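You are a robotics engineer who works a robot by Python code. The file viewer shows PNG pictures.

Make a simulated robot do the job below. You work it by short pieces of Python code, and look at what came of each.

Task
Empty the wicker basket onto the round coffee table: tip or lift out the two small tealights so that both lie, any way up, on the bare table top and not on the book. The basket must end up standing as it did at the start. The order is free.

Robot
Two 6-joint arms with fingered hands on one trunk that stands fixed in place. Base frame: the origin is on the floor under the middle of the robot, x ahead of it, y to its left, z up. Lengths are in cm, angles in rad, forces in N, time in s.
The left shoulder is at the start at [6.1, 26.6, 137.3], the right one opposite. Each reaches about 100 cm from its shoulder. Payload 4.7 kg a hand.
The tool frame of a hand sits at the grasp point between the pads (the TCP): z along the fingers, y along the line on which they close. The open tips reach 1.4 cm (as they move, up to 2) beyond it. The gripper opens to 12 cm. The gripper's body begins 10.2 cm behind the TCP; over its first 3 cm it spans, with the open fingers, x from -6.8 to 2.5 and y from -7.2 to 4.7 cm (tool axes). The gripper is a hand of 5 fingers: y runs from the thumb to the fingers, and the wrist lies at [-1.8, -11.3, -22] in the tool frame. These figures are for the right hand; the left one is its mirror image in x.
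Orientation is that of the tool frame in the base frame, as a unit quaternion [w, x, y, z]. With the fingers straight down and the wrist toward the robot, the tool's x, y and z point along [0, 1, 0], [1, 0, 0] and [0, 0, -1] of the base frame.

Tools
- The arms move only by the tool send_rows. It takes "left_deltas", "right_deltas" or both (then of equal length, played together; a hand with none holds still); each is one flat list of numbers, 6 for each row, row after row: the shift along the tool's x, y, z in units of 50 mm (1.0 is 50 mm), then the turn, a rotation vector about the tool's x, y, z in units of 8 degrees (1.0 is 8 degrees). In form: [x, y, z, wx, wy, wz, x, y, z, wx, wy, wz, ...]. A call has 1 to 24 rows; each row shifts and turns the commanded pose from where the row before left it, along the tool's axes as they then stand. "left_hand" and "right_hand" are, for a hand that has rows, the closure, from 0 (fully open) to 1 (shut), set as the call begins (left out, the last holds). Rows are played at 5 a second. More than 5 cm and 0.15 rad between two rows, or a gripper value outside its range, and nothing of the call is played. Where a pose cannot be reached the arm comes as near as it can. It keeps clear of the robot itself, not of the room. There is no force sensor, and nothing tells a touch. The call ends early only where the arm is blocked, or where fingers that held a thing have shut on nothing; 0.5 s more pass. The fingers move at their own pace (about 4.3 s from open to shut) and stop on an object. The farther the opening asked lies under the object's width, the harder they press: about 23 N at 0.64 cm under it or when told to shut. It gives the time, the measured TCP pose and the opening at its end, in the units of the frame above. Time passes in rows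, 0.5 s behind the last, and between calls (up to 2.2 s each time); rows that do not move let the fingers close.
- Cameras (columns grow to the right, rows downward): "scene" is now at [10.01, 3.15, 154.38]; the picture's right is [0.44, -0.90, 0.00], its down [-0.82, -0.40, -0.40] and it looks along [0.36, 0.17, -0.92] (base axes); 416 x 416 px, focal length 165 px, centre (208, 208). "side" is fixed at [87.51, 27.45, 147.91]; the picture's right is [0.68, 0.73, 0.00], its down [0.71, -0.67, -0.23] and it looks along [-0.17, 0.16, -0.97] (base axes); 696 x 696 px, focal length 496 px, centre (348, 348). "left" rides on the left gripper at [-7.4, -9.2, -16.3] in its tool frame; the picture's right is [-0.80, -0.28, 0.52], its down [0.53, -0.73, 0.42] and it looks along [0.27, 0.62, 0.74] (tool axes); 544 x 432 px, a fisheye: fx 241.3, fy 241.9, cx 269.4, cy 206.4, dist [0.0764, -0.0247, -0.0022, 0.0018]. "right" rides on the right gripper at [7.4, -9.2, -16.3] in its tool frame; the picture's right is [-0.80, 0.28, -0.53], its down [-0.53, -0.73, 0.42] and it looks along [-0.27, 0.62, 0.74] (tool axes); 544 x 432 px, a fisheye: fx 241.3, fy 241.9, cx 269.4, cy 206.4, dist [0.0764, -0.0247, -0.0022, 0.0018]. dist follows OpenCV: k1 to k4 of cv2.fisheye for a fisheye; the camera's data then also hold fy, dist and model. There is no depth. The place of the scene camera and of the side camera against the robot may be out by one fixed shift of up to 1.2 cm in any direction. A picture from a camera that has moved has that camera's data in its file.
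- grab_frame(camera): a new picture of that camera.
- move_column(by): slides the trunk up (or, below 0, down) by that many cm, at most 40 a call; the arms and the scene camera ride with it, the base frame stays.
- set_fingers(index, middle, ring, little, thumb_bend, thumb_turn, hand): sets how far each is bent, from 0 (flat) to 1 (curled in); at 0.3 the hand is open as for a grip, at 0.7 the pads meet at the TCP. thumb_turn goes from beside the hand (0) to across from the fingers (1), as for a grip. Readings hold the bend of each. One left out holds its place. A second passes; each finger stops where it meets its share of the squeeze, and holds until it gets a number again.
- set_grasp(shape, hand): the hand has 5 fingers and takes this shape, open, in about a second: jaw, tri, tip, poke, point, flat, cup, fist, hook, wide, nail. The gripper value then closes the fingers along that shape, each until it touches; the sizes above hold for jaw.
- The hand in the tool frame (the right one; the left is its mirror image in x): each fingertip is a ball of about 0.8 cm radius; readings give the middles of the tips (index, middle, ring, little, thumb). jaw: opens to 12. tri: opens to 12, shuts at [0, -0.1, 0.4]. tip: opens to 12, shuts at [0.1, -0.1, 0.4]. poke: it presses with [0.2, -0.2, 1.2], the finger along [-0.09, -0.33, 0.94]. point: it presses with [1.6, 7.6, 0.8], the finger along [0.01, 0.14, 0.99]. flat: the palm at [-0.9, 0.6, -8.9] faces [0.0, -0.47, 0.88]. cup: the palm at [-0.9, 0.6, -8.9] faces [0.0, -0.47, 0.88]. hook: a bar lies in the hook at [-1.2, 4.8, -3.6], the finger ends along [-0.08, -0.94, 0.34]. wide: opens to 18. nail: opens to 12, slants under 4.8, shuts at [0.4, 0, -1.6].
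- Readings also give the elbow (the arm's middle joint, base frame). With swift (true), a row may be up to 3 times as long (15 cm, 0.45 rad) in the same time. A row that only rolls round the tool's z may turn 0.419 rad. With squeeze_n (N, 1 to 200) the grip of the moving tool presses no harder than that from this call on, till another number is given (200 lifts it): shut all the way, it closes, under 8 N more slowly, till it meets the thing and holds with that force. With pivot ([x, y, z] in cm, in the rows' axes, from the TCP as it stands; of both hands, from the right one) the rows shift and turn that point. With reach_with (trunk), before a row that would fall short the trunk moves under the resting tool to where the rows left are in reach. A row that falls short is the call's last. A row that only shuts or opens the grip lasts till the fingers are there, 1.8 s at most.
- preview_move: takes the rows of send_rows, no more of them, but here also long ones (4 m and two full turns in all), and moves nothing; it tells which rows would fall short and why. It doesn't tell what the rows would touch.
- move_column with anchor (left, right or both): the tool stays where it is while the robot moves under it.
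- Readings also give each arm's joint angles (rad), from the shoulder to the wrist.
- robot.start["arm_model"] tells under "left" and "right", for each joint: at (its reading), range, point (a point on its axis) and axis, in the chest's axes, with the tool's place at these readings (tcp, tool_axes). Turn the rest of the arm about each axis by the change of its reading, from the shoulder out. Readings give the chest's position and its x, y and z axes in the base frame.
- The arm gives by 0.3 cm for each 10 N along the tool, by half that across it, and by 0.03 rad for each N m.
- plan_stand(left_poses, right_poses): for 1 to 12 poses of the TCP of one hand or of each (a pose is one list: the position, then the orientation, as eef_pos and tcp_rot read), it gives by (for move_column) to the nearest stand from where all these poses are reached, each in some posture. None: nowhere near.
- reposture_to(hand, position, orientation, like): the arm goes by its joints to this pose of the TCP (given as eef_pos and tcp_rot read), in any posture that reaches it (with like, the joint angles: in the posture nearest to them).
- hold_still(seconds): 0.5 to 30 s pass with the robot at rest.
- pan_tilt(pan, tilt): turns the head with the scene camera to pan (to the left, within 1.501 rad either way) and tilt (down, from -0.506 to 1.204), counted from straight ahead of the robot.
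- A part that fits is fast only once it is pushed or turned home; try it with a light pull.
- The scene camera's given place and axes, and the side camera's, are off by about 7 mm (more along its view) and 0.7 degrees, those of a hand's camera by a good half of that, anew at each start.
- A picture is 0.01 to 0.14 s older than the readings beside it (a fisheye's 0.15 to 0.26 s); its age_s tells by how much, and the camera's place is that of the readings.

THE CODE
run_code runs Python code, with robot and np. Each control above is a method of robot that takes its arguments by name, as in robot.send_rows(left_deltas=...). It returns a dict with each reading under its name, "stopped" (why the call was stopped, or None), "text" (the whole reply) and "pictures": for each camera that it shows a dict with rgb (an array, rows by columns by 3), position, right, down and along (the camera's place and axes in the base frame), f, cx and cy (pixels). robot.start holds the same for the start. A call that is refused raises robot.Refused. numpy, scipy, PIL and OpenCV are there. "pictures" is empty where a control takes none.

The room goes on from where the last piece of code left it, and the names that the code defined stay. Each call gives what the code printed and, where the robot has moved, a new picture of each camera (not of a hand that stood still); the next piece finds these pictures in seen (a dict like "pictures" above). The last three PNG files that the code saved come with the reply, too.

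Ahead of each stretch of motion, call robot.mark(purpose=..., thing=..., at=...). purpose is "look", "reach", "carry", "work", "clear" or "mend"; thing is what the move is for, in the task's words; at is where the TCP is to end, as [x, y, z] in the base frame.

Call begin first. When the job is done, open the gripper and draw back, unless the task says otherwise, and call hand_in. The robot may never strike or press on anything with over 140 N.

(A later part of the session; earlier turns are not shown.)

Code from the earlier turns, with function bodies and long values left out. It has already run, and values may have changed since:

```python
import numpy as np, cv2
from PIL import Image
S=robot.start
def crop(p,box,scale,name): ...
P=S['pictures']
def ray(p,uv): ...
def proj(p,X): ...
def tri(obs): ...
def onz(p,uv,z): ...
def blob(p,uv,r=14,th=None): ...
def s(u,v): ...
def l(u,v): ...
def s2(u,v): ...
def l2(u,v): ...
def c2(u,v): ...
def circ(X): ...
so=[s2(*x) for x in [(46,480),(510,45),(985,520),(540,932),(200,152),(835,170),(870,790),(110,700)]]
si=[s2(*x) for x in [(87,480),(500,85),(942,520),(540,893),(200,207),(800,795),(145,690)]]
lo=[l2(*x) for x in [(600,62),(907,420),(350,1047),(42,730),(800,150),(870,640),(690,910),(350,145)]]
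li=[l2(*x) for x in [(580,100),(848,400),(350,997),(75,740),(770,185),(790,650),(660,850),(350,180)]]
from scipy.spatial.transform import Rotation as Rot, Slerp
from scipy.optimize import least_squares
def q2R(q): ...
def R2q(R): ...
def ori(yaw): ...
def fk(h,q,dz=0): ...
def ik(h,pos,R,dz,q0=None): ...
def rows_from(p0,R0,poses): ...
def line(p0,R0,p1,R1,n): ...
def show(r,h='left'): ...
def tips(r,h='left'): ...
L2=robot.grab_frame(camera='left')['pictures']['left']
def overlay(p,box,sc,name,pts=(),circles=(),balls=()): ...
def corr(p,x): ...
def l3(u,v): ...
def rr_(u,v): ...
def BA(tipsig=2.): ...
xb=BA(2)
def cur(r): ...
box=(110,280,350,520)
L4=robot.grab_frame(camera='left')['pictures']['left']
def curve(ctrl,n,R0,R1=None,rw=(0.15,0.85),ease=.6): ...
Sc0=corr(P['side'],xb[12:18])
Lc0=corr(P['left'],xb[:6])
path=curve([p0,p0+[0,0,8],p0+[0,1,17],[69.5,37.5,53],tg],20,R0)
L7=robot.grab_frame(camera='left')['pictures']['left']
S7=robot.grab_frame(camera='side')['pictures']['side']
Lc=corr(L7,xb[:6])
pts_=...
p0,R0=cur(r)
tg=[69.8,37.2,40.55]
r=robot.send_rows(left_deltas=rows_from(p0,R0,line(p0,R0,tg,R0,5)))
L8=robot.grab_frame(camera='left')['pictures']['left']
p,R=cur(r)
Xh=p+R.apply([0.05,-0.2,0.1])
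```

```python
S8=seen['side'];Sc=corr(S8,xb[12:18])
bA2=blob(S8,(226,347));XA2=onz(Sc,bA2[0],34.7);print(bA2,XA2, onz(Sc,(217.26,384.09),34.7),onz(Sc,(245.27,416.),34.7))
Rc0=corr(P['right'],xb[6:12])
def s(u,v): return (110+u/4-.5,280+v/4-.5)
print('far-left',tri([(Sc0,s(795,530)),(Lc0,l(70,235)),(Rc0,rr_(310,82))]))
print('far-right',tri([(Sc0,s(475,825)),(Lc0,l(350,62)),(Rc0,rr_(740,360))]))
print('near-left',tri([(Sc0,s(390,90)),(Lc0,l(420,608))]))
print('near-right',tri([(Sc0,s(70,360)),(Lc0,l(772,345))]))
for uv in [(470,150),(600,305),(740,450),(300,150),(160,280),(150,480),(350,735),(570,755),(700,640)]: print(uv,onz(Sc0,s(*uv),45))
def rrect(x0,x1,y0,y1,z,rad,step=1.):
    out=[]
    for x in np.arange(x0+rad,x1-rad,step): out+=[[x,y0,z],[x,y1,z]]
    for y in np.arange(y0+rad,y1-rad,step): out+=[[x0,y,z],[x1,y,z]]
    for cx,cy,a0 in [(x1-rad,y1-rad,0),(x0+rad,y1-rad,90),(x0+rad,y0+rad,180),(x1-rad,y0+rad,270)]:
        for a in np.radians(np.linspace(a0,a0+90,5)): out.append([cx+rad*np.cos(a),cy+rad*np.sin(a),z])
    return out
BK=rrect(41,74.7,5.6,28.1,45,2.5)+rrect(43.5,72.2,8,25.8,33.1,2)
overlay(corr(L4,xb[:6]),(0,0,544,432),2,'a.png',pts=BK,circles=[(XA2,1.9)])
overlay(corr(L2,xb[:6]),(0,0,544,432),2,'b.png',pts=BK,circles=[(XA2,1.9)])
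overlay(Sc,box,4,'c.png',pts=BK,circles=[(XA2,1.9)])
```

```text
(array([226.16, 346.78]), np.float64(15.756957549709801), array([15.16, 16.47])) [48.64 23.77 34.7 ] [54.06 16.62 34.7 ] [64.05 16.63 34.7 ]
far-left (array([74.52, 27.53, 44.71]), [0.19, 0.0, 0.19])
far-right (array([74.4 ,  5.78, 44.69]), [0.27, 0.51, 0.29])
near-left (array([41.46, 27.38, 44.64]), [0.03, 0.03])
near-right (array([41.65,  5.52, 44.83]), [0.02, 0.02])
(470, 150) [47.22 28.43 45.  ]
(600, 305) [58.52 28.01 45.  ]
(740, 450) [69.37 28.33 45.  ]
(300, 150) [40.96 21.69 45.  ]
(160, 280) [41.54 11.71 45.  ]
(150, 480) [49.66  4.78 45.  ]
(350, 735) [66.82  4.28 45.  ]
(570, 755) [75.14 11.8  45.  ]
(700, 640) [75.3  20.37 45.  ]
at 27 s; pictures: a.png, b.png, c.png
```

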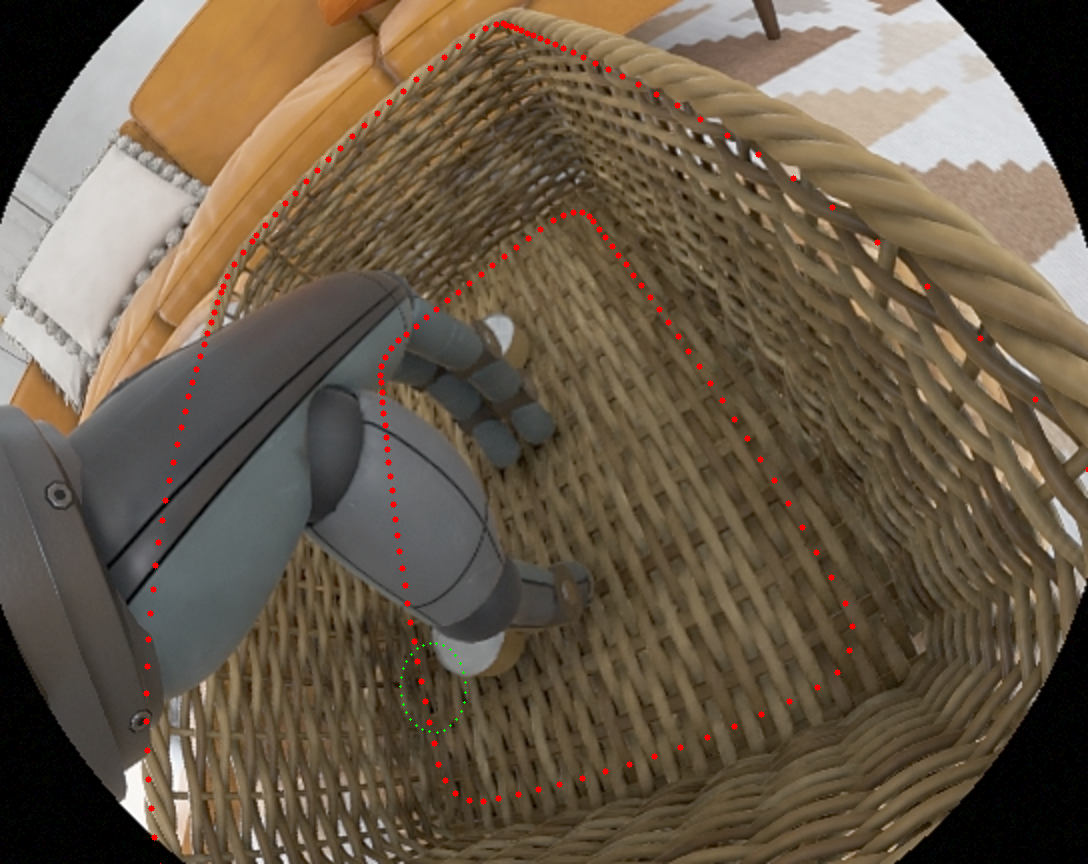

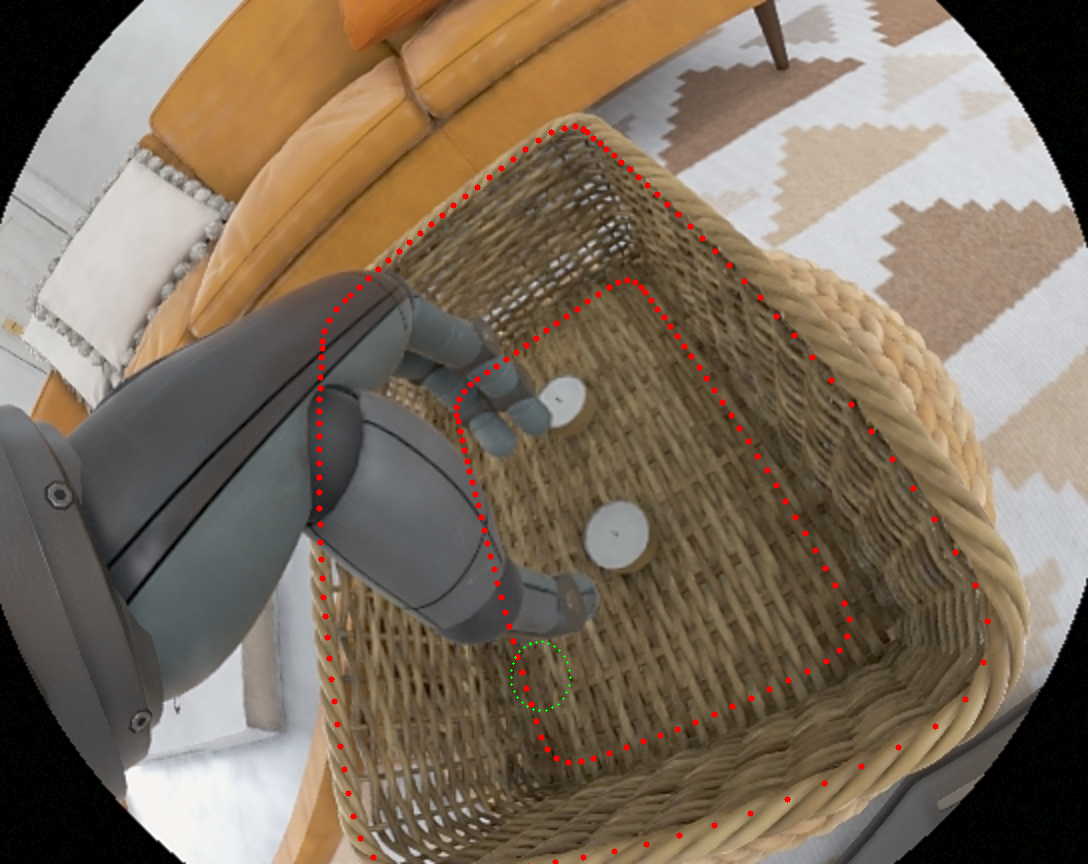

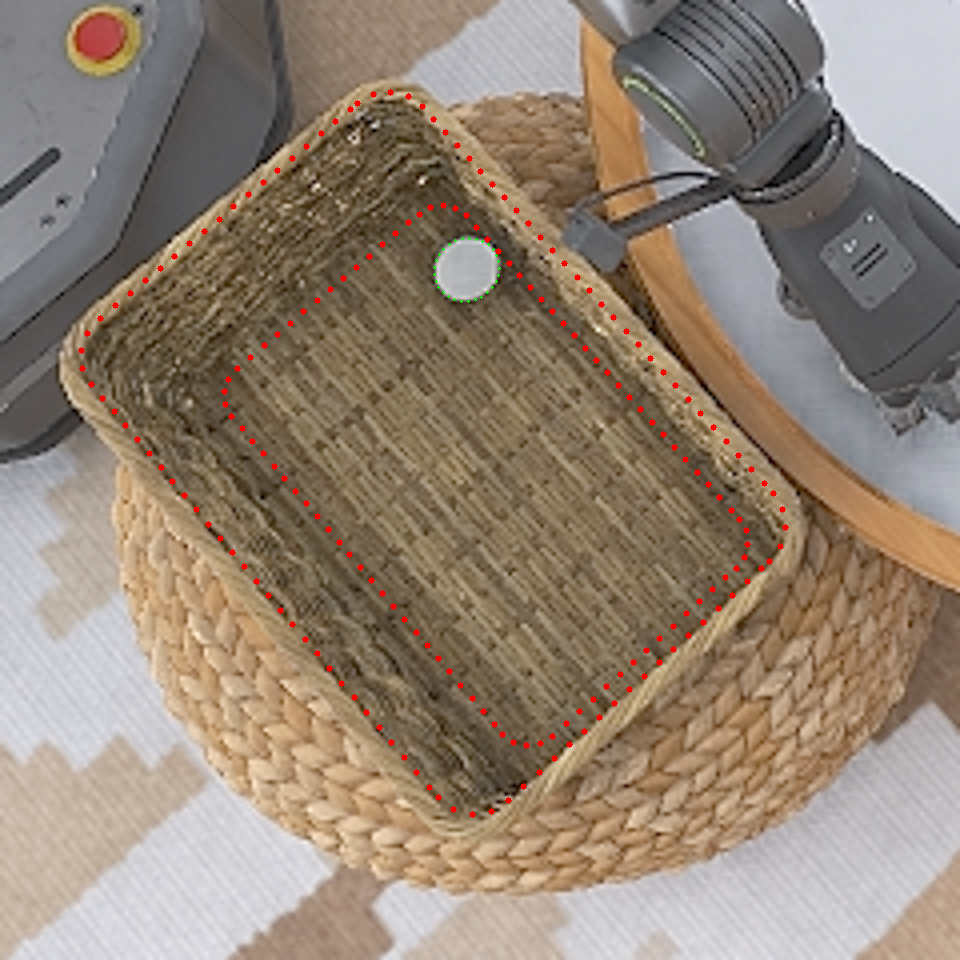

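```python
def seg(a,b,ra,rb,n=5): return [list(np.array(a)+(np.array(b)-np.array(a))*t)+[ra+(rb-ra)*t] for t in np.linspace(0,1,n)]
def hand(h):  # h: half distance of the tips
    u=(h-2.5)/4.4;P_={}
    P_['thumb']=seg([0,-h,.2],[0,-h-.9*(1-u),-1.8],.85,1.15)+seg([0,-h-.9*(1-u),-1.8],[-.2,-4.6-1.6*u,-5.5],1.15,1.4)+seg([-.2,-4.6-1.6*u,-5.5],[-.5,-4.4-.6*u,-10],1.5,2.2)
    P_['fing']=sum([seg([x,h,.5],[x,h+1.8-.8*u,-3.5],.85,1.)+seg([x,h+1.8-.8*u,-3.5],[x,3.8,-8.5],1.,1.2) for x in (-1.1,1.1)],[])
    P_['curl']=sum([seg([x,3.6,-8.5],[x,2.5,z],1.1,1.)+seg([x,2.5,z],[x-.5,-.6,z-1.2],1.,.9) for x,z in ((3.3,-3.8),(5.4,-4.8))],[])
    P_['palm']=sum([seg([x,-4,-13],[x,3.1,-9.3],1.8,1.7,7) for x in (-.9,1,3,5.1)],[])
    P_['wrist']=seg([1.8,-11.3,-22],[1.8,-6,-15],4.5,3.3)
    P_['cam']=seg([-7.7,-9.8,-17],[-7.7,-9.8,-17],2.5,2.5,1)
    return {k:np.array(v) for k,v in P_.items()}
from scipy.spatial import cKDTree
W=[]
for t in np.linspace(0,1,30):
    W+=rrect(43.3-1.5*t,72.9+1.5*t,6.9-1.5*t,26.0+1.5*t,33.2+12.1*t,2,.3)
for o in (.4,.8,1.2,1.6): W+=rrect(41.8-o,74.4+o,5.4-o,27.5+o,45.6,2+o,.3)
WT=cKDTree(np.array(W))
def clear(p,R,h): return {k:round(float((WT.query(R.apply(v[:,:3])+p)[0]-v[:,3]).min()),1) for k,v in hand(h).items()}
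def ori2(yaw,pitch=0,roll=0): return ori(yaw)*Rot.from_euler('xy',[pitch,roll],degrees=True)
print('direct',clear(np.array([48.9,23.6,34.8]),ori(0),3.5))
TH=np.array([.05,-6.92,.17])
for yaw in (-45,-55,-65,-75):
    R=ori2(yaw,-2)
    for T in ([45.4,24.6,34.4],[50.6,24.75,34.4]):
        p=np.array(T)-R.apply(TH);print(yaw,p,(p+R.apply([1,6.8,.47]))[2].round(2),clear(p,R,6.9),ik('left',p,R,-25,r['left_joint angles'])[:2])
def drawhand(pic,p,R,h,box,sc,name):
    im=np.array(Image.fromarray(pic['rgb']).crop(box).resize(((box[2]-box[0])*sc,(box[3]-box[1])*sc),Image.BICUBIC))
    for v in hand(h).values():
        for q in v:
            X=p+R.apply(q[:3]);c=(proj(pic,X)+.5-box[:2])*sc
            cv2.circle(im,(int(c[0]),int(c[1])),int(q[3]*pic['f']/np.linalg.norm(X-pic['position'])*sc),(0,255,0),1)
    Image.fromarray(im).save(name)
drawhand(Lc0,np.array(S['left_eef_pos']),q2R(S['left_tcp_rot']),6.9,(0,100,400,432),3,'a.png')
drawhand(Sc,*cur(r),2.5,(230,240,400,410),6,'b.png')
```

```text
direct {'thumb': 0.0, 'fing': 0.6, 'curl': -0.9, 'palm': -1.4, 'wrist': 1.2, 'cam': 3.8}
-45 [50.25 19.68 34.81] 34.58 {'thumb': 0.6, 'fing': 6.1, 'curl': 2.3, 'palm': 0.7, 'wrist': 1.3, 'cam': 4.0} (array([ 0.06,  0.06,  0.  ,  1.19,  0.7 , -0.84, -1.13]), np.float64(0.0))
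-45 [55.45 19.83 34.81] 34.58 {'thumb': 0.5, 'fing': 6.3, 'curl': 2.2, 'palm': 0.7, 'wrist': 1.3, 'cam': 3.5} (array([ 0.2 ,  0.08,  0.  ,  1.02,  0.75, -0.8 , -1.14]), np.float64(0.0))
-55 [49.32 18.91 34.81] 34.58 {'thumb': 0.6, 'fing': 4.6, 'curl': 3.6, 'palm': 1.3, 'wrist': 1.5, 'cam': 4.1} (array([ 0.08,  0.07,  0.  ,  1.16,  0.77, -0.94, -1.3 ]), np.float64(0.0))
-55 [54.52 19.06 34.81] 34.58 {'thumb': 0.5, 'fing': 4.8, 'curl': 3.5, 'palm': 1.2, 'wrist': 1.4, 'cam': 3.4} (array([ 0.22,  0.09,  0.  ,  0.99,  0.81, -0.9 , -1.32]), np.float64(0.0))
-65 [48.27 18.32 34.81] 34.58 {'thumb': 0.6, 'fing': 3.5, 'curl': 4.9, 'palm': 2.0, 'wrist': 1.6, 'cam': 4.2} (array([ 0.11,  0.07,  0.  ,  1.13,  0.8 , -1.04, -1.45]), np.float64(0.0))
-65 [53.47 18.47 34.81] 34.58 {'thumb': 0.5, 'fing': 3.7, 'curl': 4.7, 'palm': 1.9, 'wrist': 1.6, 'cam': 3.4} (array([ 0.25,  0.09,  0.  ,  0.95,  0.85, -1.  , -1.48]), np.float64(0.0))
-75 [47.14 17.91 34.81] 34.58 {'thumb': 0.6, 'fing': 2.9, 'curl': 6.0, 'palm': 2.3, 'wrist': 1.8, 'cam': 4.2} (array([ 0.13,  0.08,  0.  ,  1.1 ,  0.82, -1.15, -1.59]), np.float64(0.0))
-75 [52.34 18.06 34.81] 34.58 {'thumb': 0.5, 'fing': 3.0, 'curl': 5.9, 'palm': 2.7, 'wrist': 1.7, 'cam': 3.4} (array([ 0.27,  0.1 , -0.  ,  0.91,  0.86, -1.1 , -1.63]), np.float64(0.0))
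at 27 s; pictures: a.png, b.png
```

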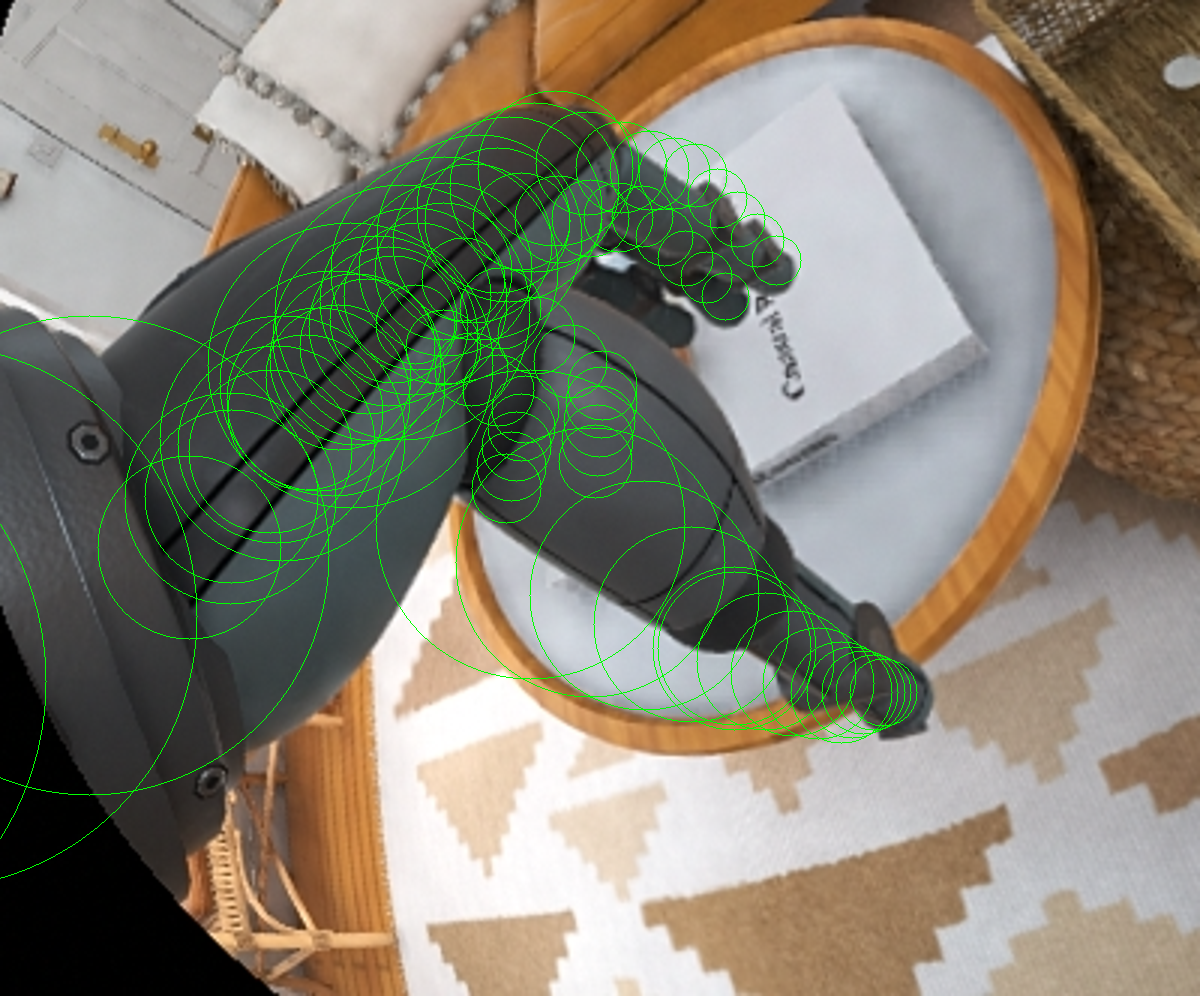

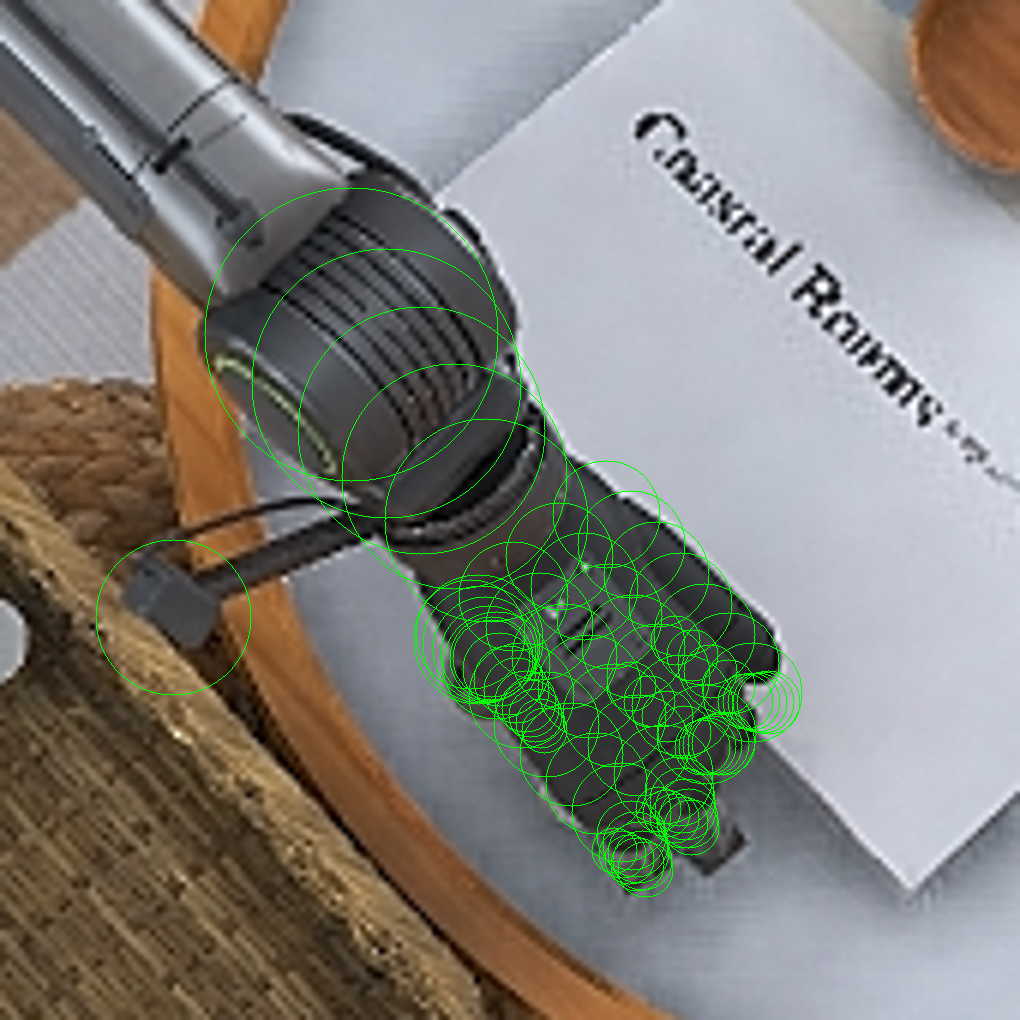

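```python
def hand(h):
    u=(h-2.5)/4.4;P_={}
    ip=[0,-h-.9*(1-u),-1.7];mc=[-.3,-4.-1.6*u,-5.]
    P_['thumb']=seg([0,-h,.2],ip,.85,1.15)+seg(ip,mc,1.15,1.3)+seg(mc,[-.3,-2.6-.9*u,-8.3],1.4,2.05)
    P_['fing']=sum([seg([x,h,.5],[x,h+2.5-2*u,-3.5],.85,1.)+seg([x,h+2.5-2*u,-3.5],[x,3.8,-8.5],1.,1.2) for x in (-1.1,1.1)],[])
    P_['curl']=sum([seg([x,3.3,-8.5],[x-.4,2.2,z],1.1,1.)+seg([x-.4,2.2,z],[x-.7,-.6,z-1.2],1.,.9) for x,z in ((3.5,-3.8),(5.5,-4.8))],[])
    P_['palm']=sum([seg([1.8+(x-1.8)*.7,-4,-13],[x,3.,-9.3],2.2,1.6,7) for x in (-.9,1,3,5.2)],[])
    P_['wrist']=seg([1.8,-11.3,-22],[1.8,-6,-15],4.5,3.3)
    P_['cam']=seg([-7.7,-9.8,-17],[-7.7,-9.8,-17],2.,2.,1)+seg([-7.7,-9.8,-17],[-1,-7.5,-17],.8,.8)
    return {k:np.array(v) for k,v in P_.items()}
def clear(p,R,h):
    o={}
    for k,v in hand(h).items():
        X=R.apply(v[:,:3])+p;d=WT.query(X)[0];t=(X[:,2]-33.2)/12.1
        out=(t<1)&((X[:,0]<43.3-1.5*t)|(X[:,1]>26+1.5*t)|(X[:,1]<6.9-1.5*t))&(X[:,1]<32)
        o[k]=round(float((np.where(out,-d,d)-v[:,3]).min()),1)
    return o
res=[]
for yaw in range(-50,31,5):
    for roll in range(0,41,5):
        for pitch in (-6,-3,0,3,6):
            R=ori2(yaw,pitch,roll);p=np.array([48.64,23.77,34.3])-R.apply([0,0,.45])
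            c=clear(p,R,3.3);res.append((min(c.values()),yaw,pitch,roll,c))
res.sort(key=lambda x:-x[0])
for x in res[:8]: print(x)
for yaw in (-55,-65):
    R=ori2(yaw,2);p=np.array([45.4,24.6,34.4])-R.apply(TH);print(yaw,clear(p,R,6.9),(p+R.apply([1,6.8,.47]))[2])
    for y in (22,21,20,19): print(y,clear(np.array([53,y,34.75]),ori2(yaw,0),2.6))
```

```text
(0.4, -25, 6, 20, {'thumb': 0.4, 'fing': 1.8, 'curl': 0.4, 'palm': 0.9, 'wrist': 1.4, 'cam': 3.6})
(0.4, -15, 6, 25, {'thumb': 0.4, 'fing': 1.2, 'curl': 0.5, 'palm': 1.0, 'wrist': 1.0, 'cam': 1.7})
(0.3, -20, 6, 25, {'thumb': 0.3, 'fing': 1.5, 'curl': 0.8, 'palm': 0.6, 'wrist': 0.9, 'cam': 2.6})
(0.3, -15, 6, 30, {'thumb': 0.3, 'fing': 1.3, 'curl': 1.1, 'palm': 0.5, 'wrist': 0.4, 'cam': 1.4})
(0.3, -10, 6, 30, {'thumb': 0.5, 'fing': 1.0, 'curl': 0.8, 'palm': 1.0, 'wrist': 0.6, 'cam': 0.3})
(0.2, -25, 3, 20, {'thumb': 0.2, 'fing': 1.9, 'curl': 0.2, 'palm': 0.4, 'wrist': 0.9, 'cam': 4.0})
(0.2, -25, 6, 25, {'thumb': 0.2, 'fing': 1.8, 'curl': 1.0, 'palm': 0.3, 'wrist': 0.8, 'cam': 3.4})
(0.2, -20, 3, 20, {'thumb': 0.2, 'fing': 1.6, 'curl': 0.2, 'palm': 0.6, 'wrist': 1.0, 'cam': 3.3})
-55 {'thumb': 0.7, 'fing': 4.7, 'curl': 4.0, 'palm': 1.7, 'wrist': 1.9, 'cam': 4.5} 33.62136165713596
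22 {'thumb': 0.3, 'fing': 4.7, 'curl': 0.8, 'palm': -0.2, 'wrist': 0.9, 'cam': 4.2}
21 {'thumb': 1.3, 'fing': 5.7, 'curl': 1.8, 'palm': 0.3, 'wrist': 1.0, 'cam': 4.2}
20 {'thumb': 2.3, 'fing': 6.7, 'curl': 2.8, 'palm': 0.9, 'wrist': 1.3, 'cam': 4.2}
19 {'thumb': 3.2, 'fing': 6.9, 'curl': 3.8, 'palm': 1.5, 'wrist': 1.8, 'cam': 4.2}
-65 {'thumb': 0.7, 'fing': 3.6, 'curl': 5.3, 'palm': 2.5, 'wrist': 2.2, 'cam': 4.7} 33.62136165713596
22 {'thumb': -0.1, 'fing': 5.1, 'curl': 1.5, 'palm': 0.0, 'wrist': 0.9, 'cam': 4.2}
21 {'thumb': 0.9, 'fing': 6.1, 'curl': 2.4, 'palm': 0.4, 'wrist': 0.9, 'cam': 4.2}
20 {'thumb': 1.9, 'fing': 7.1, 'curl': 3.4, 'palm': 1.0, 'wrist': 1.2, 'cam': 4.2}
19 {'thumb': 2.9, 'fing': 6.6, 'curl': 4.4, 'palm': 1.8, 'wrist': 1.7, 'cam': 4.2}
at 27 s; pictures: none, as the robot has not moved
```

```python
RS=ori2(-58,-2)
p0,R0=cur(r);tg=np.array([45.6,24.1,39.0])-RS.apply(TH)
path=curve([p0,p0+[0,0,6],p0+[-1,-1,12],[tg[0]+.8,tg[1]-.5,55],tg],23,R0,RS,rw=(.17,.75))
print([min(clear(p,R,6.9).values()) for p,R in path])
rows=rows_from(p0,R0,path)
pv=robot.preview_move(left_deltas=rows)['text'];print(pv)
if 'every row' in pv and min(min(clear(p,R,6.9).values()) for p,R in path)>1:
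    robot.mark(purpose='clear',thing='farther tealight, now on the table top',at=[float(x) for x in p0])
    r=robot.send_rows(left_deltas=[0]*6,left_hand=0.55);show(r)
    robot.mark(purpose='reach',thing='second tealight in the wicker basket',at=[float(x) for x in tg])
    r=robot.send_rows(left_deltas=rows_from(*cur(r),path),left_hand=0.0);show(r);print(tips(r))
    L9=robot.grab_frame(camera='left')['pictures']['left']
    overlay(corr(L9,xb[:6]),(180,160,440,432),4,'a.png',circles=[(XA2,1.9),(XA2-[0,0,1.6],1.9),([45.5,24.7,33.2],.85)],balls=tips(r)[[0,1,4]])
```

```text
[6.4, 6.6, 6.8, 6.7, 6.5, 6.5, 6.0, 5.6, 6.0, 6.5, 7.2, 7.2, 7.0, 6.5, 5.5, 4.3, 3.1, 2.3, 2.2, 2.1, 2.0, 1.8, 1.7]
every row is in reach
left fingertips at the last pose, as now bent (base frame): [[49.3, 16.1, 38.9], [51.1, 17.4, 38.9], [51.4, 20.5, 47.1], [52.5, 21.4, 47.7], [47.7, 20.8, 38.8]]
t 29.1 stopped None
eef_pos [69.85, 37.09, 40.65]
tcp_rot [0.0, 0.707, 0.707, 0.001]
width 5.32
bend [0.52, 0.52, 0.96, 0.97, 0.52, 1.0]
fingertips [[-1.1, 3.55, 0.51], [1.17, 3.52, 0.49], [2.82, -0.71, -6.71], [4.3, -1.0, -7.42], [-0.04, -3.76, 0.47]]
joint angles [0.456, 0.255, 0.0, 0.742, 0.367, -0.567, -0.14]
right [63.99, -13.98, 48.06] [-0.58, 0.17, 112.47]
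t 34.3 stopped None
eef_pos [49.28, 18.29, 39.33]
tcp_rot [0.019, 0.961, 0.276, 0.004]
width 11.4
bend [0.3, 0.3, 0.95, 0.96, 0.33, 0.97]
fingertips [[-0.91, 6.76, 0.34], [0.97, 6.93, 0.53], [2.86, -0.87, -6.53], [4.3, -1.0, -7.42], [0.0, -6.88, 0.2]]
joint angles [0.073, 0.068, 0.0, 1.302, 0.724, -1.073, -1.241]
right [63.98, -14.0, 48.06] [-0.63, 0.02, 112.44]
[[52.1  12.07 39.25]
 [53.79 12.92 39.07]
 [51.12 20.77 45.81]
 [52.26 21.67 46.69]
 [45.64 24.11 38.86]]
at 34 s; pictures: scene, left, side, a.png
```

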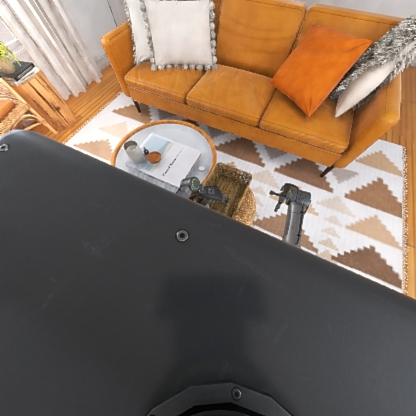

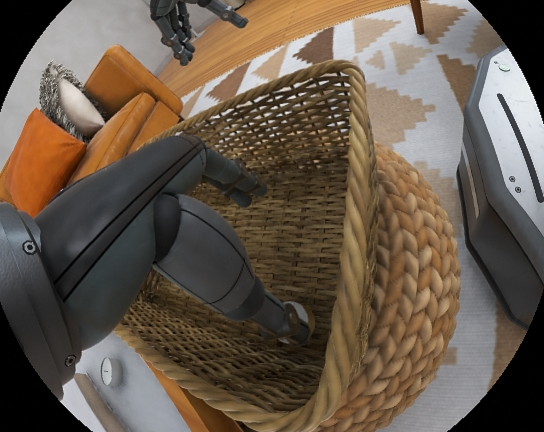

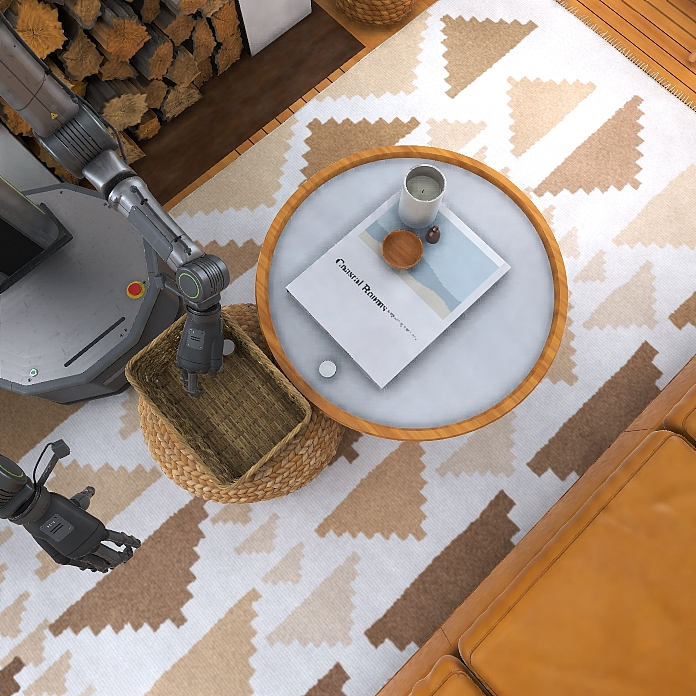

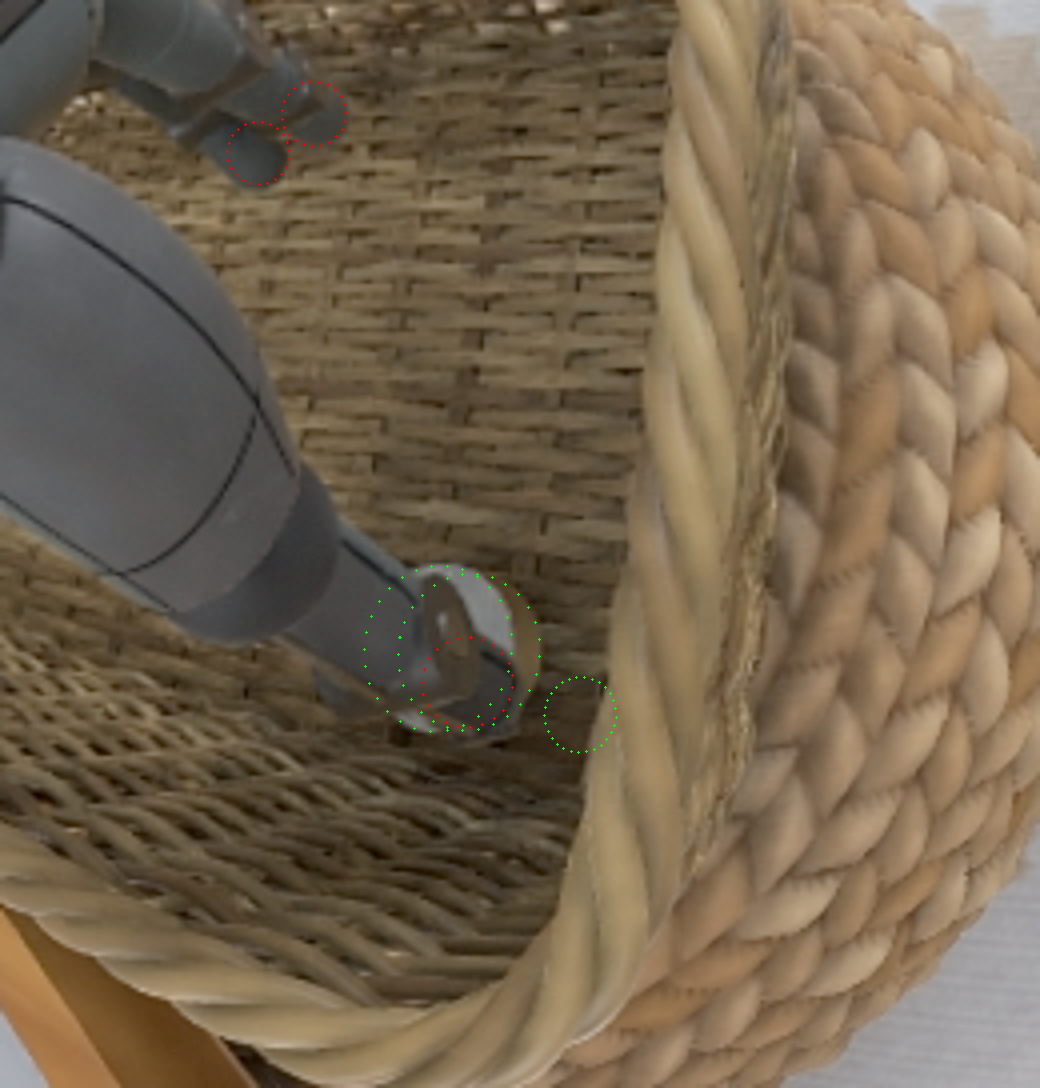

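```python
p0,R0=cur(r);off=R0.apply(np.array(r['left_fingertips'][4]))
T0=p0+off
Ts=[p for p,_ in line(T0,R0,[45.25,24.6,34.45],R0,6)]+[np.array([x,24.75,34.4]) for x in np.linspace(45.8,50.0,7)]
path=[(T-off,R0) for T in Ts]
print([min(clear(p,R,6.9).values()) for p,R in path])
robot.mark(purpose='mend',thing='second tealight, out of the basket corner',at=[float(x) for x in path[-1][0]])
r=robot.send_rows(left_deltas=rows_from(p0,R0,path));show(r);print(tips(r))
L10=robot.grab_frame(camera='left')['pictures']['left'];S10=robot.grab_frame(camera='side')['pictures']['side']
overlay(corr(L10,xb[:6]),(180,160,440,432),4,'a.png',circles=[(XA2,1.9)],balls=tips(r)[[0,1,4]])
overlay(corr(S10,xb[12:18]),box,4,'b.png',pts=BK,circles=[(XA2,1.9)])
```

```text
[1.5, 1.3, 1.1, 0.9, 0.7, 0.5, 0.4, 0.4, 0.4, 0.4, 0.4, 0.4, 0.4]
t 37.6 stopped None
eef_pos [53.5, 18.99, 34.92]
tcp_rot [0.019, 0.961, 0.276, 0.004]
width 11.4
bend [0.3, 0.3, 0.95, 0.96, 0.33, 0.97]
fingertips [[-0.91, 6.76, 0.34], [0.97, 6.93, 0.53], [2.86, -0.87, -6.53], [4.3, -1.0, -7.42], [0.0, -6.88, 0.2]]
joint angles [0.229, 0.093, 0.0, 0.953, 0.843, -0.92, -1.388]
right [63.98, -14.0, 48.06] [-0.6, 0.03, 112.44]
[[56.32 12.77 34.84]
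 [58.01 13.62 34.66]
 [55.34 21.47 41.4 ]
 [56.48 22.37 42.28]
 [49.86 24.81 34.45]]
at 38 s; pictures: scene, left, side, a.png, b.png
```

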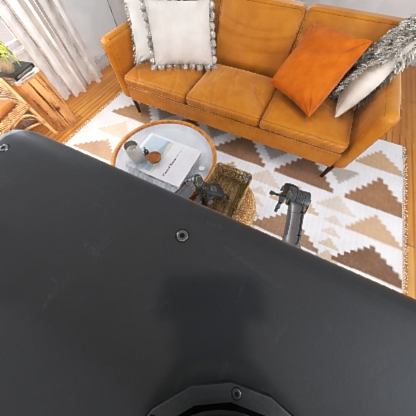

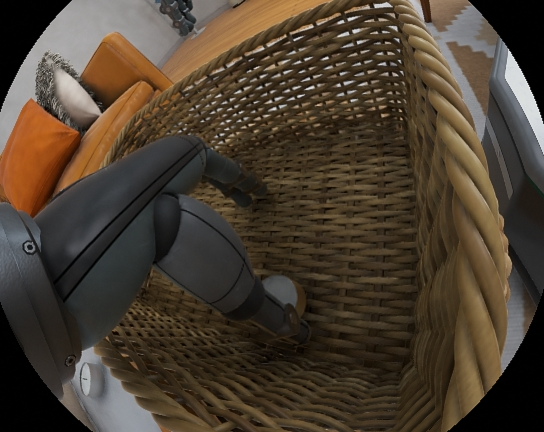

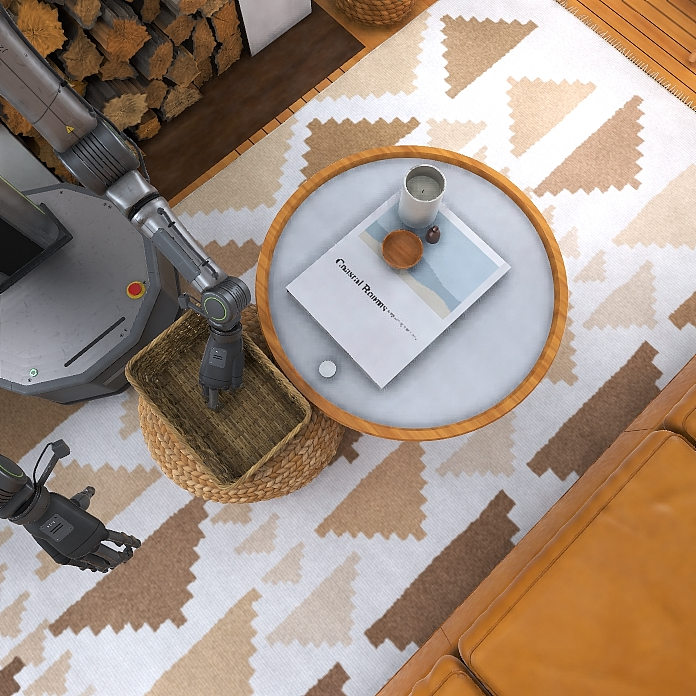

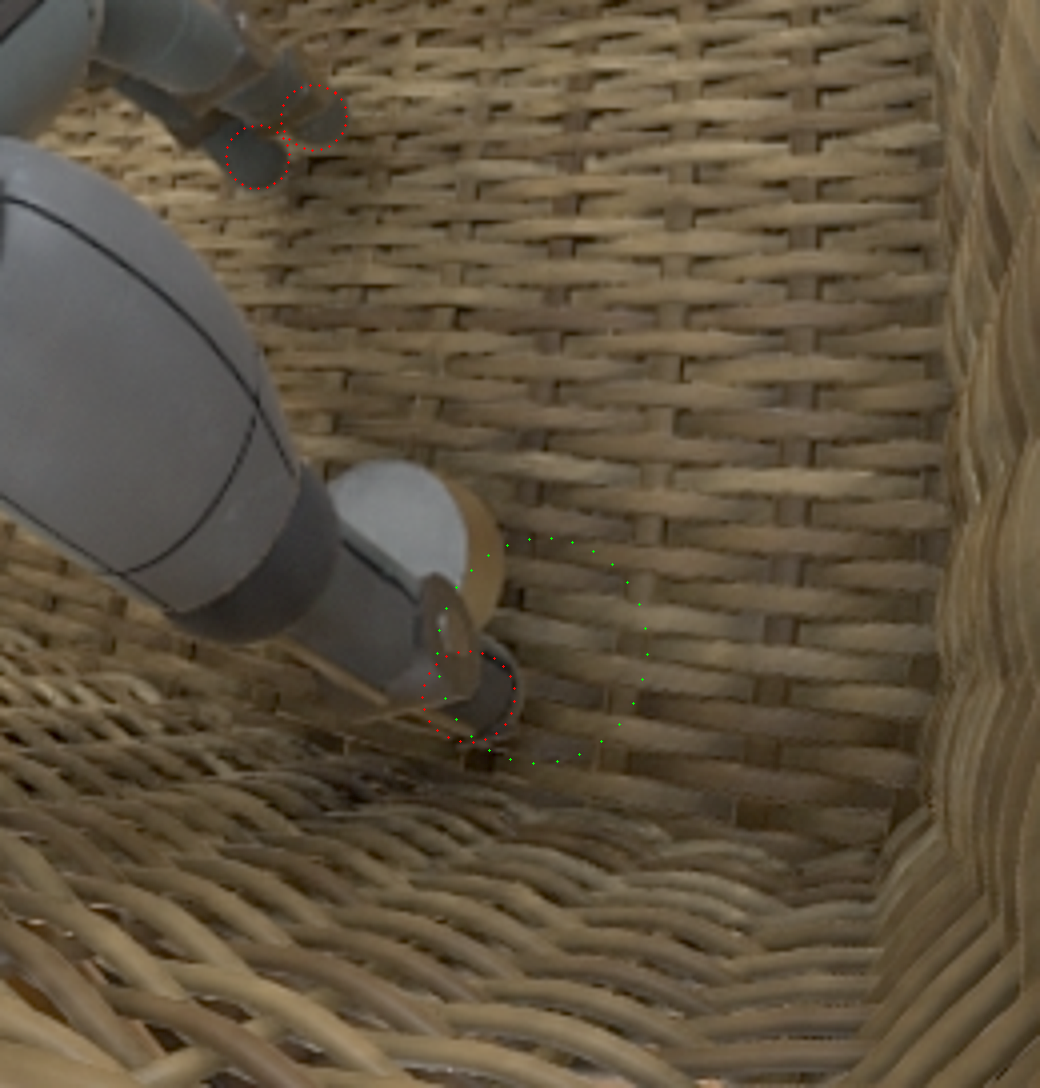

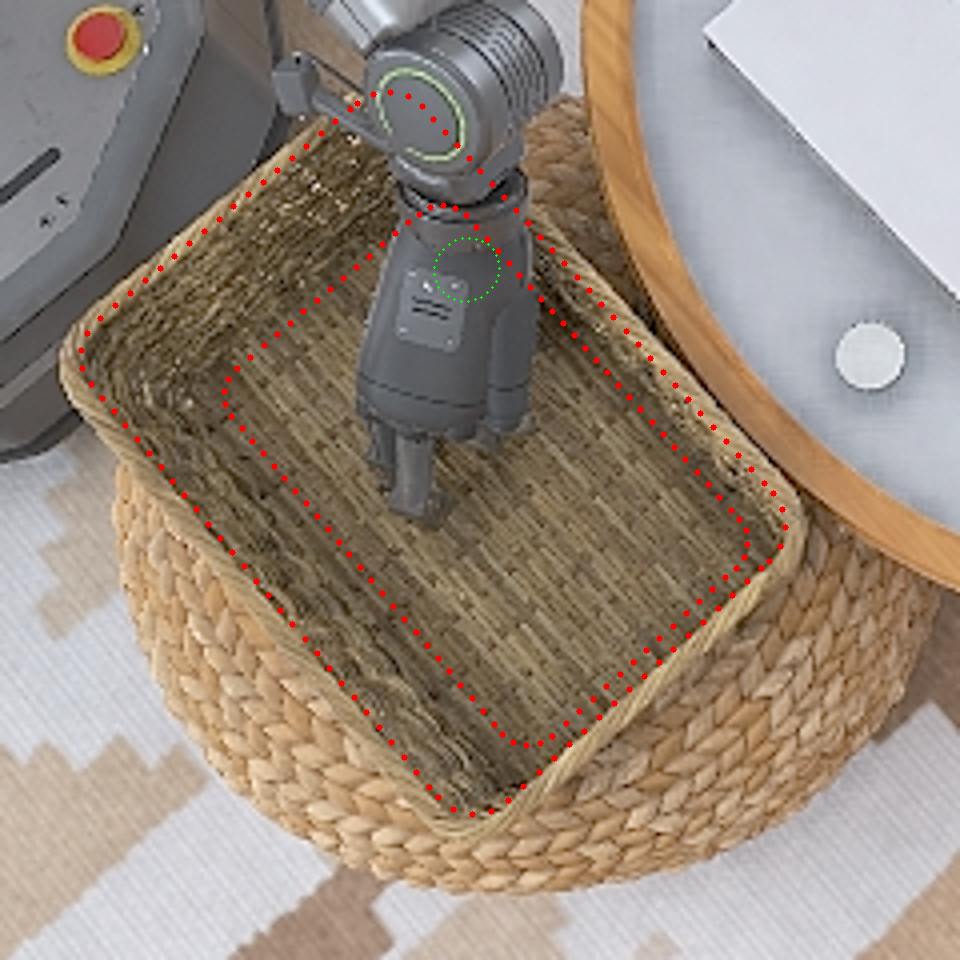

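```python
def fitc(pic,uvs,box,sc,z=34.7):
    pc=corr(pic,xb[:6]);X=np.array([onz(pc,(box[0]+u/sc-.5,box[1]+v/sc-.5),z) for u,v in uvs])[:,:2]
    c0=circ(np.c_[X,X[:,0]])[0]
    s_=least_squares(lambda c:np.linalg.norm(X-c,axis=1)-1.9,c0);return np.r_[s_.x,z],s_.fun
XA3,e=fitc(L10,[(335,482),(360,465),(390,460),(425,470),(452,497),(467,540),(462,578)],(180,160),4)
p0,R0=cur(r);print(XA3,e,R0.inv().apply(XA3-p0))
```

```text
[52.15 22.69 34.7 ] [-0.03  0.01  0.    0.    0.    0.01 -0.04] [ 0.82 -3.86  0.07]
at 38 s; pictures: none, as the robot has not moved
```

```python
R1_=ori(-58);tg=p0+R1_.apply([1.5,0,0]);tg[2]=34.87
robot.mark(purpose='reach',thing='second tealight in the wicker basket',at=[float(x) for x in tg])
r=robot.send_rows(left_deltas=rows_from(p0,R0,curve([p0,tg],7,R0,R1_,rw=(0,1),ease=0)),left_hand=0.5);show(r);print(tips(r))
L11=robot.grab_frame(camera='left')['pictures']['left']
overlay(corr(L11,xb[:6]),(220,175,350,330),7,'a.png',balls=tips(r)[[0,1,4]])
```

```text
t 39.8 stopped None
eef_pos [54.82, 19.82, 34.72]
tcp_rot [-0.003, 0.961, 0.275, 0.002]
width 5.84
bend [0.51, 0.51, 0.95, 0.96, 0.5, 1.0]
fingertips [[-0.98, 3.69, 0.49], [1.08, 3.7, 0.47], [2.98, -0.77, -6.62], [4.3, -1.0, -7.42], [-0.01, -3.74, 0.47]]
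joint angles [0.269, 0.096, 0.0, 0.908, 0.798, -0.915, -1.361]
right [63.98, -14.0, 48.05] [-0.59, 0.02, 112.44]
[[55.94 16.17 34.21]
 [57.69 17.25 34.24]
 [56.93 22.   41.36]
 [57.92 22.89 42.17]
 [52.83 22.99 34.27]]
at 40 s; pictures: scene, left, side, a.png
```

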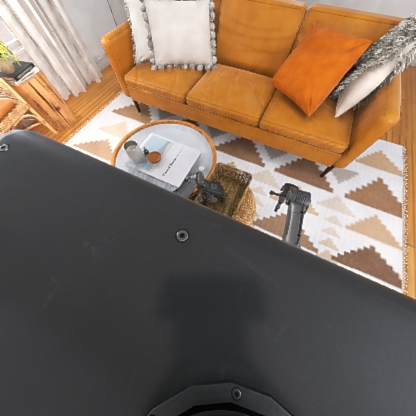

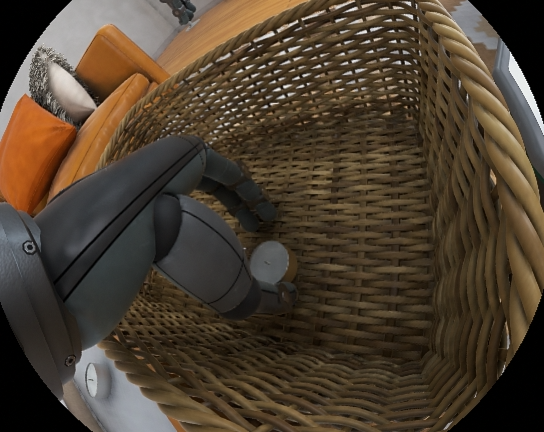

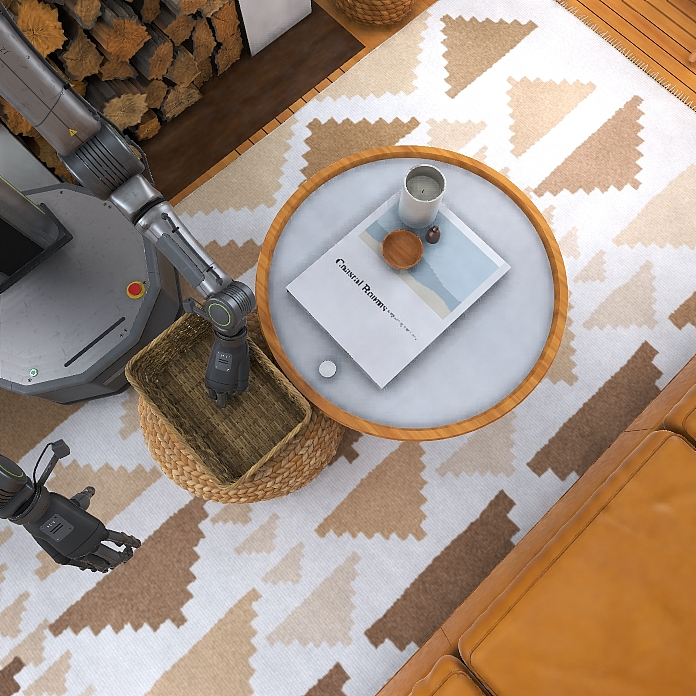

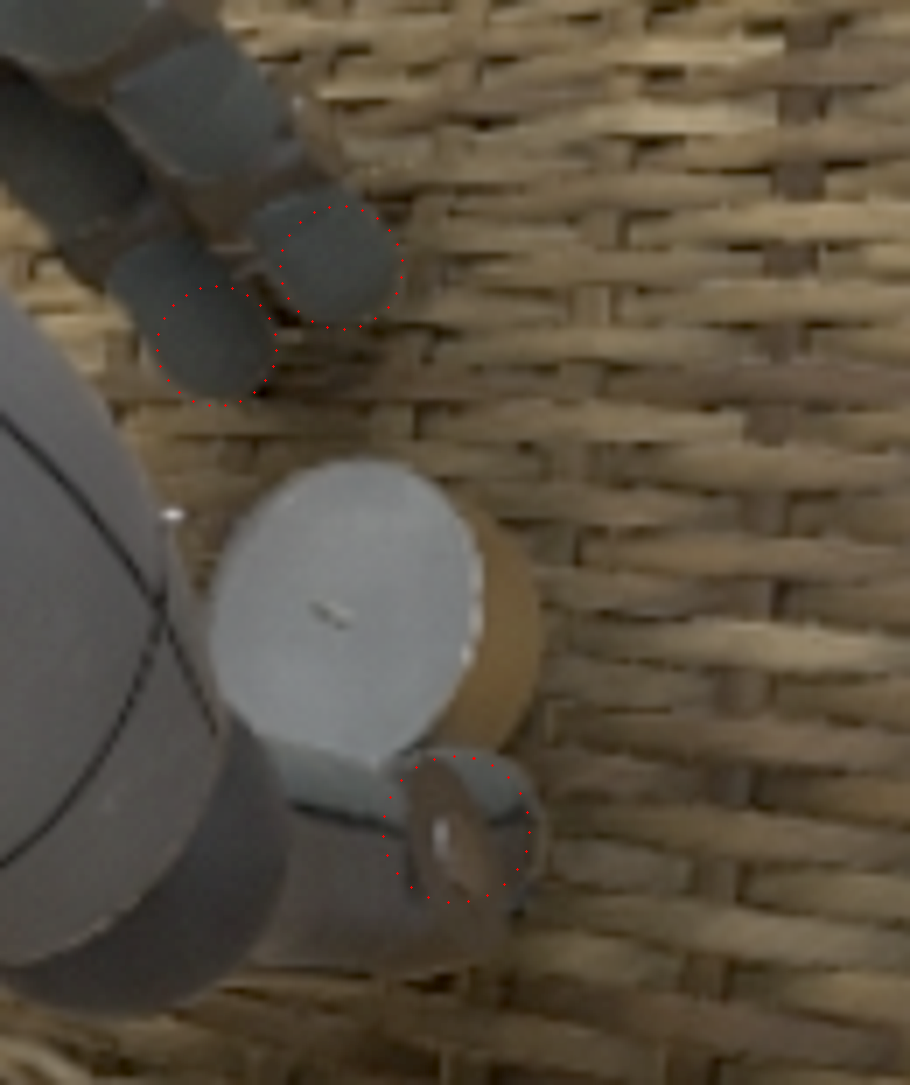

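```python
XA4,e=fitc(L11,[(212,630),(235,535),(290,482),(365,458),(440,487),(483,585),(462,675)],(220,175),7)
p0,R0=cur(r);d=R0.inv().apply(XA4-p0);print(XA4,e,d)
if abs(d[0])<.7:
    dx=float(np.clip(1.2*d[0],-.6,.6))
    robot.mark(purpose='reach',thing='second tealight in the wicker basket',at=[float(x) for x in p0+R0.apply([dx,0,0])])
    r=robot.send_rows(left_deltas=[dx/5,0,0,0,0,0]+[0]*6*5,left_hand=1.0,squeeze_n=9);show(r)
    L12=robot.grab_frame(camera='left')['pictures']['left']
    overlay(corr(L12,xb[:6]),(220,175,350,330),7,'a.png',balls=tips(r)[[0,1,4]])
```

```text
[54.61 20.78 34.7 ] [-0.09  0.03 -0.01 -0.02 -0.02 -0.01 -0.05] [ 0.33 -0.93  0.03]
t 41.6 stopped None
eef_pos [55.19, 20.06, 34.84]
tcp_rot [-0.004, 0.961, 0.276, 0.002]
width 3.15
bend [0.6, 0.61, 0.97, 0.98, 0.59, 1.0]
fingertips [[-1.0, 2.3, 0.53], [1.03, 2.28, 0.39], [2.98, -0.79, -6.83], [4.31, -1.01, -7.61], [0.01, -2.63, 0.27]]
joint angles [0.279, 0.101, 0.0, 0.892, 0.806, -0.911, -1.367]
right [63.98, -14.0, 48.06] [-0.59, 0.03, 112.44]
at 42 s; pictures: scene, left, side, a.png
```

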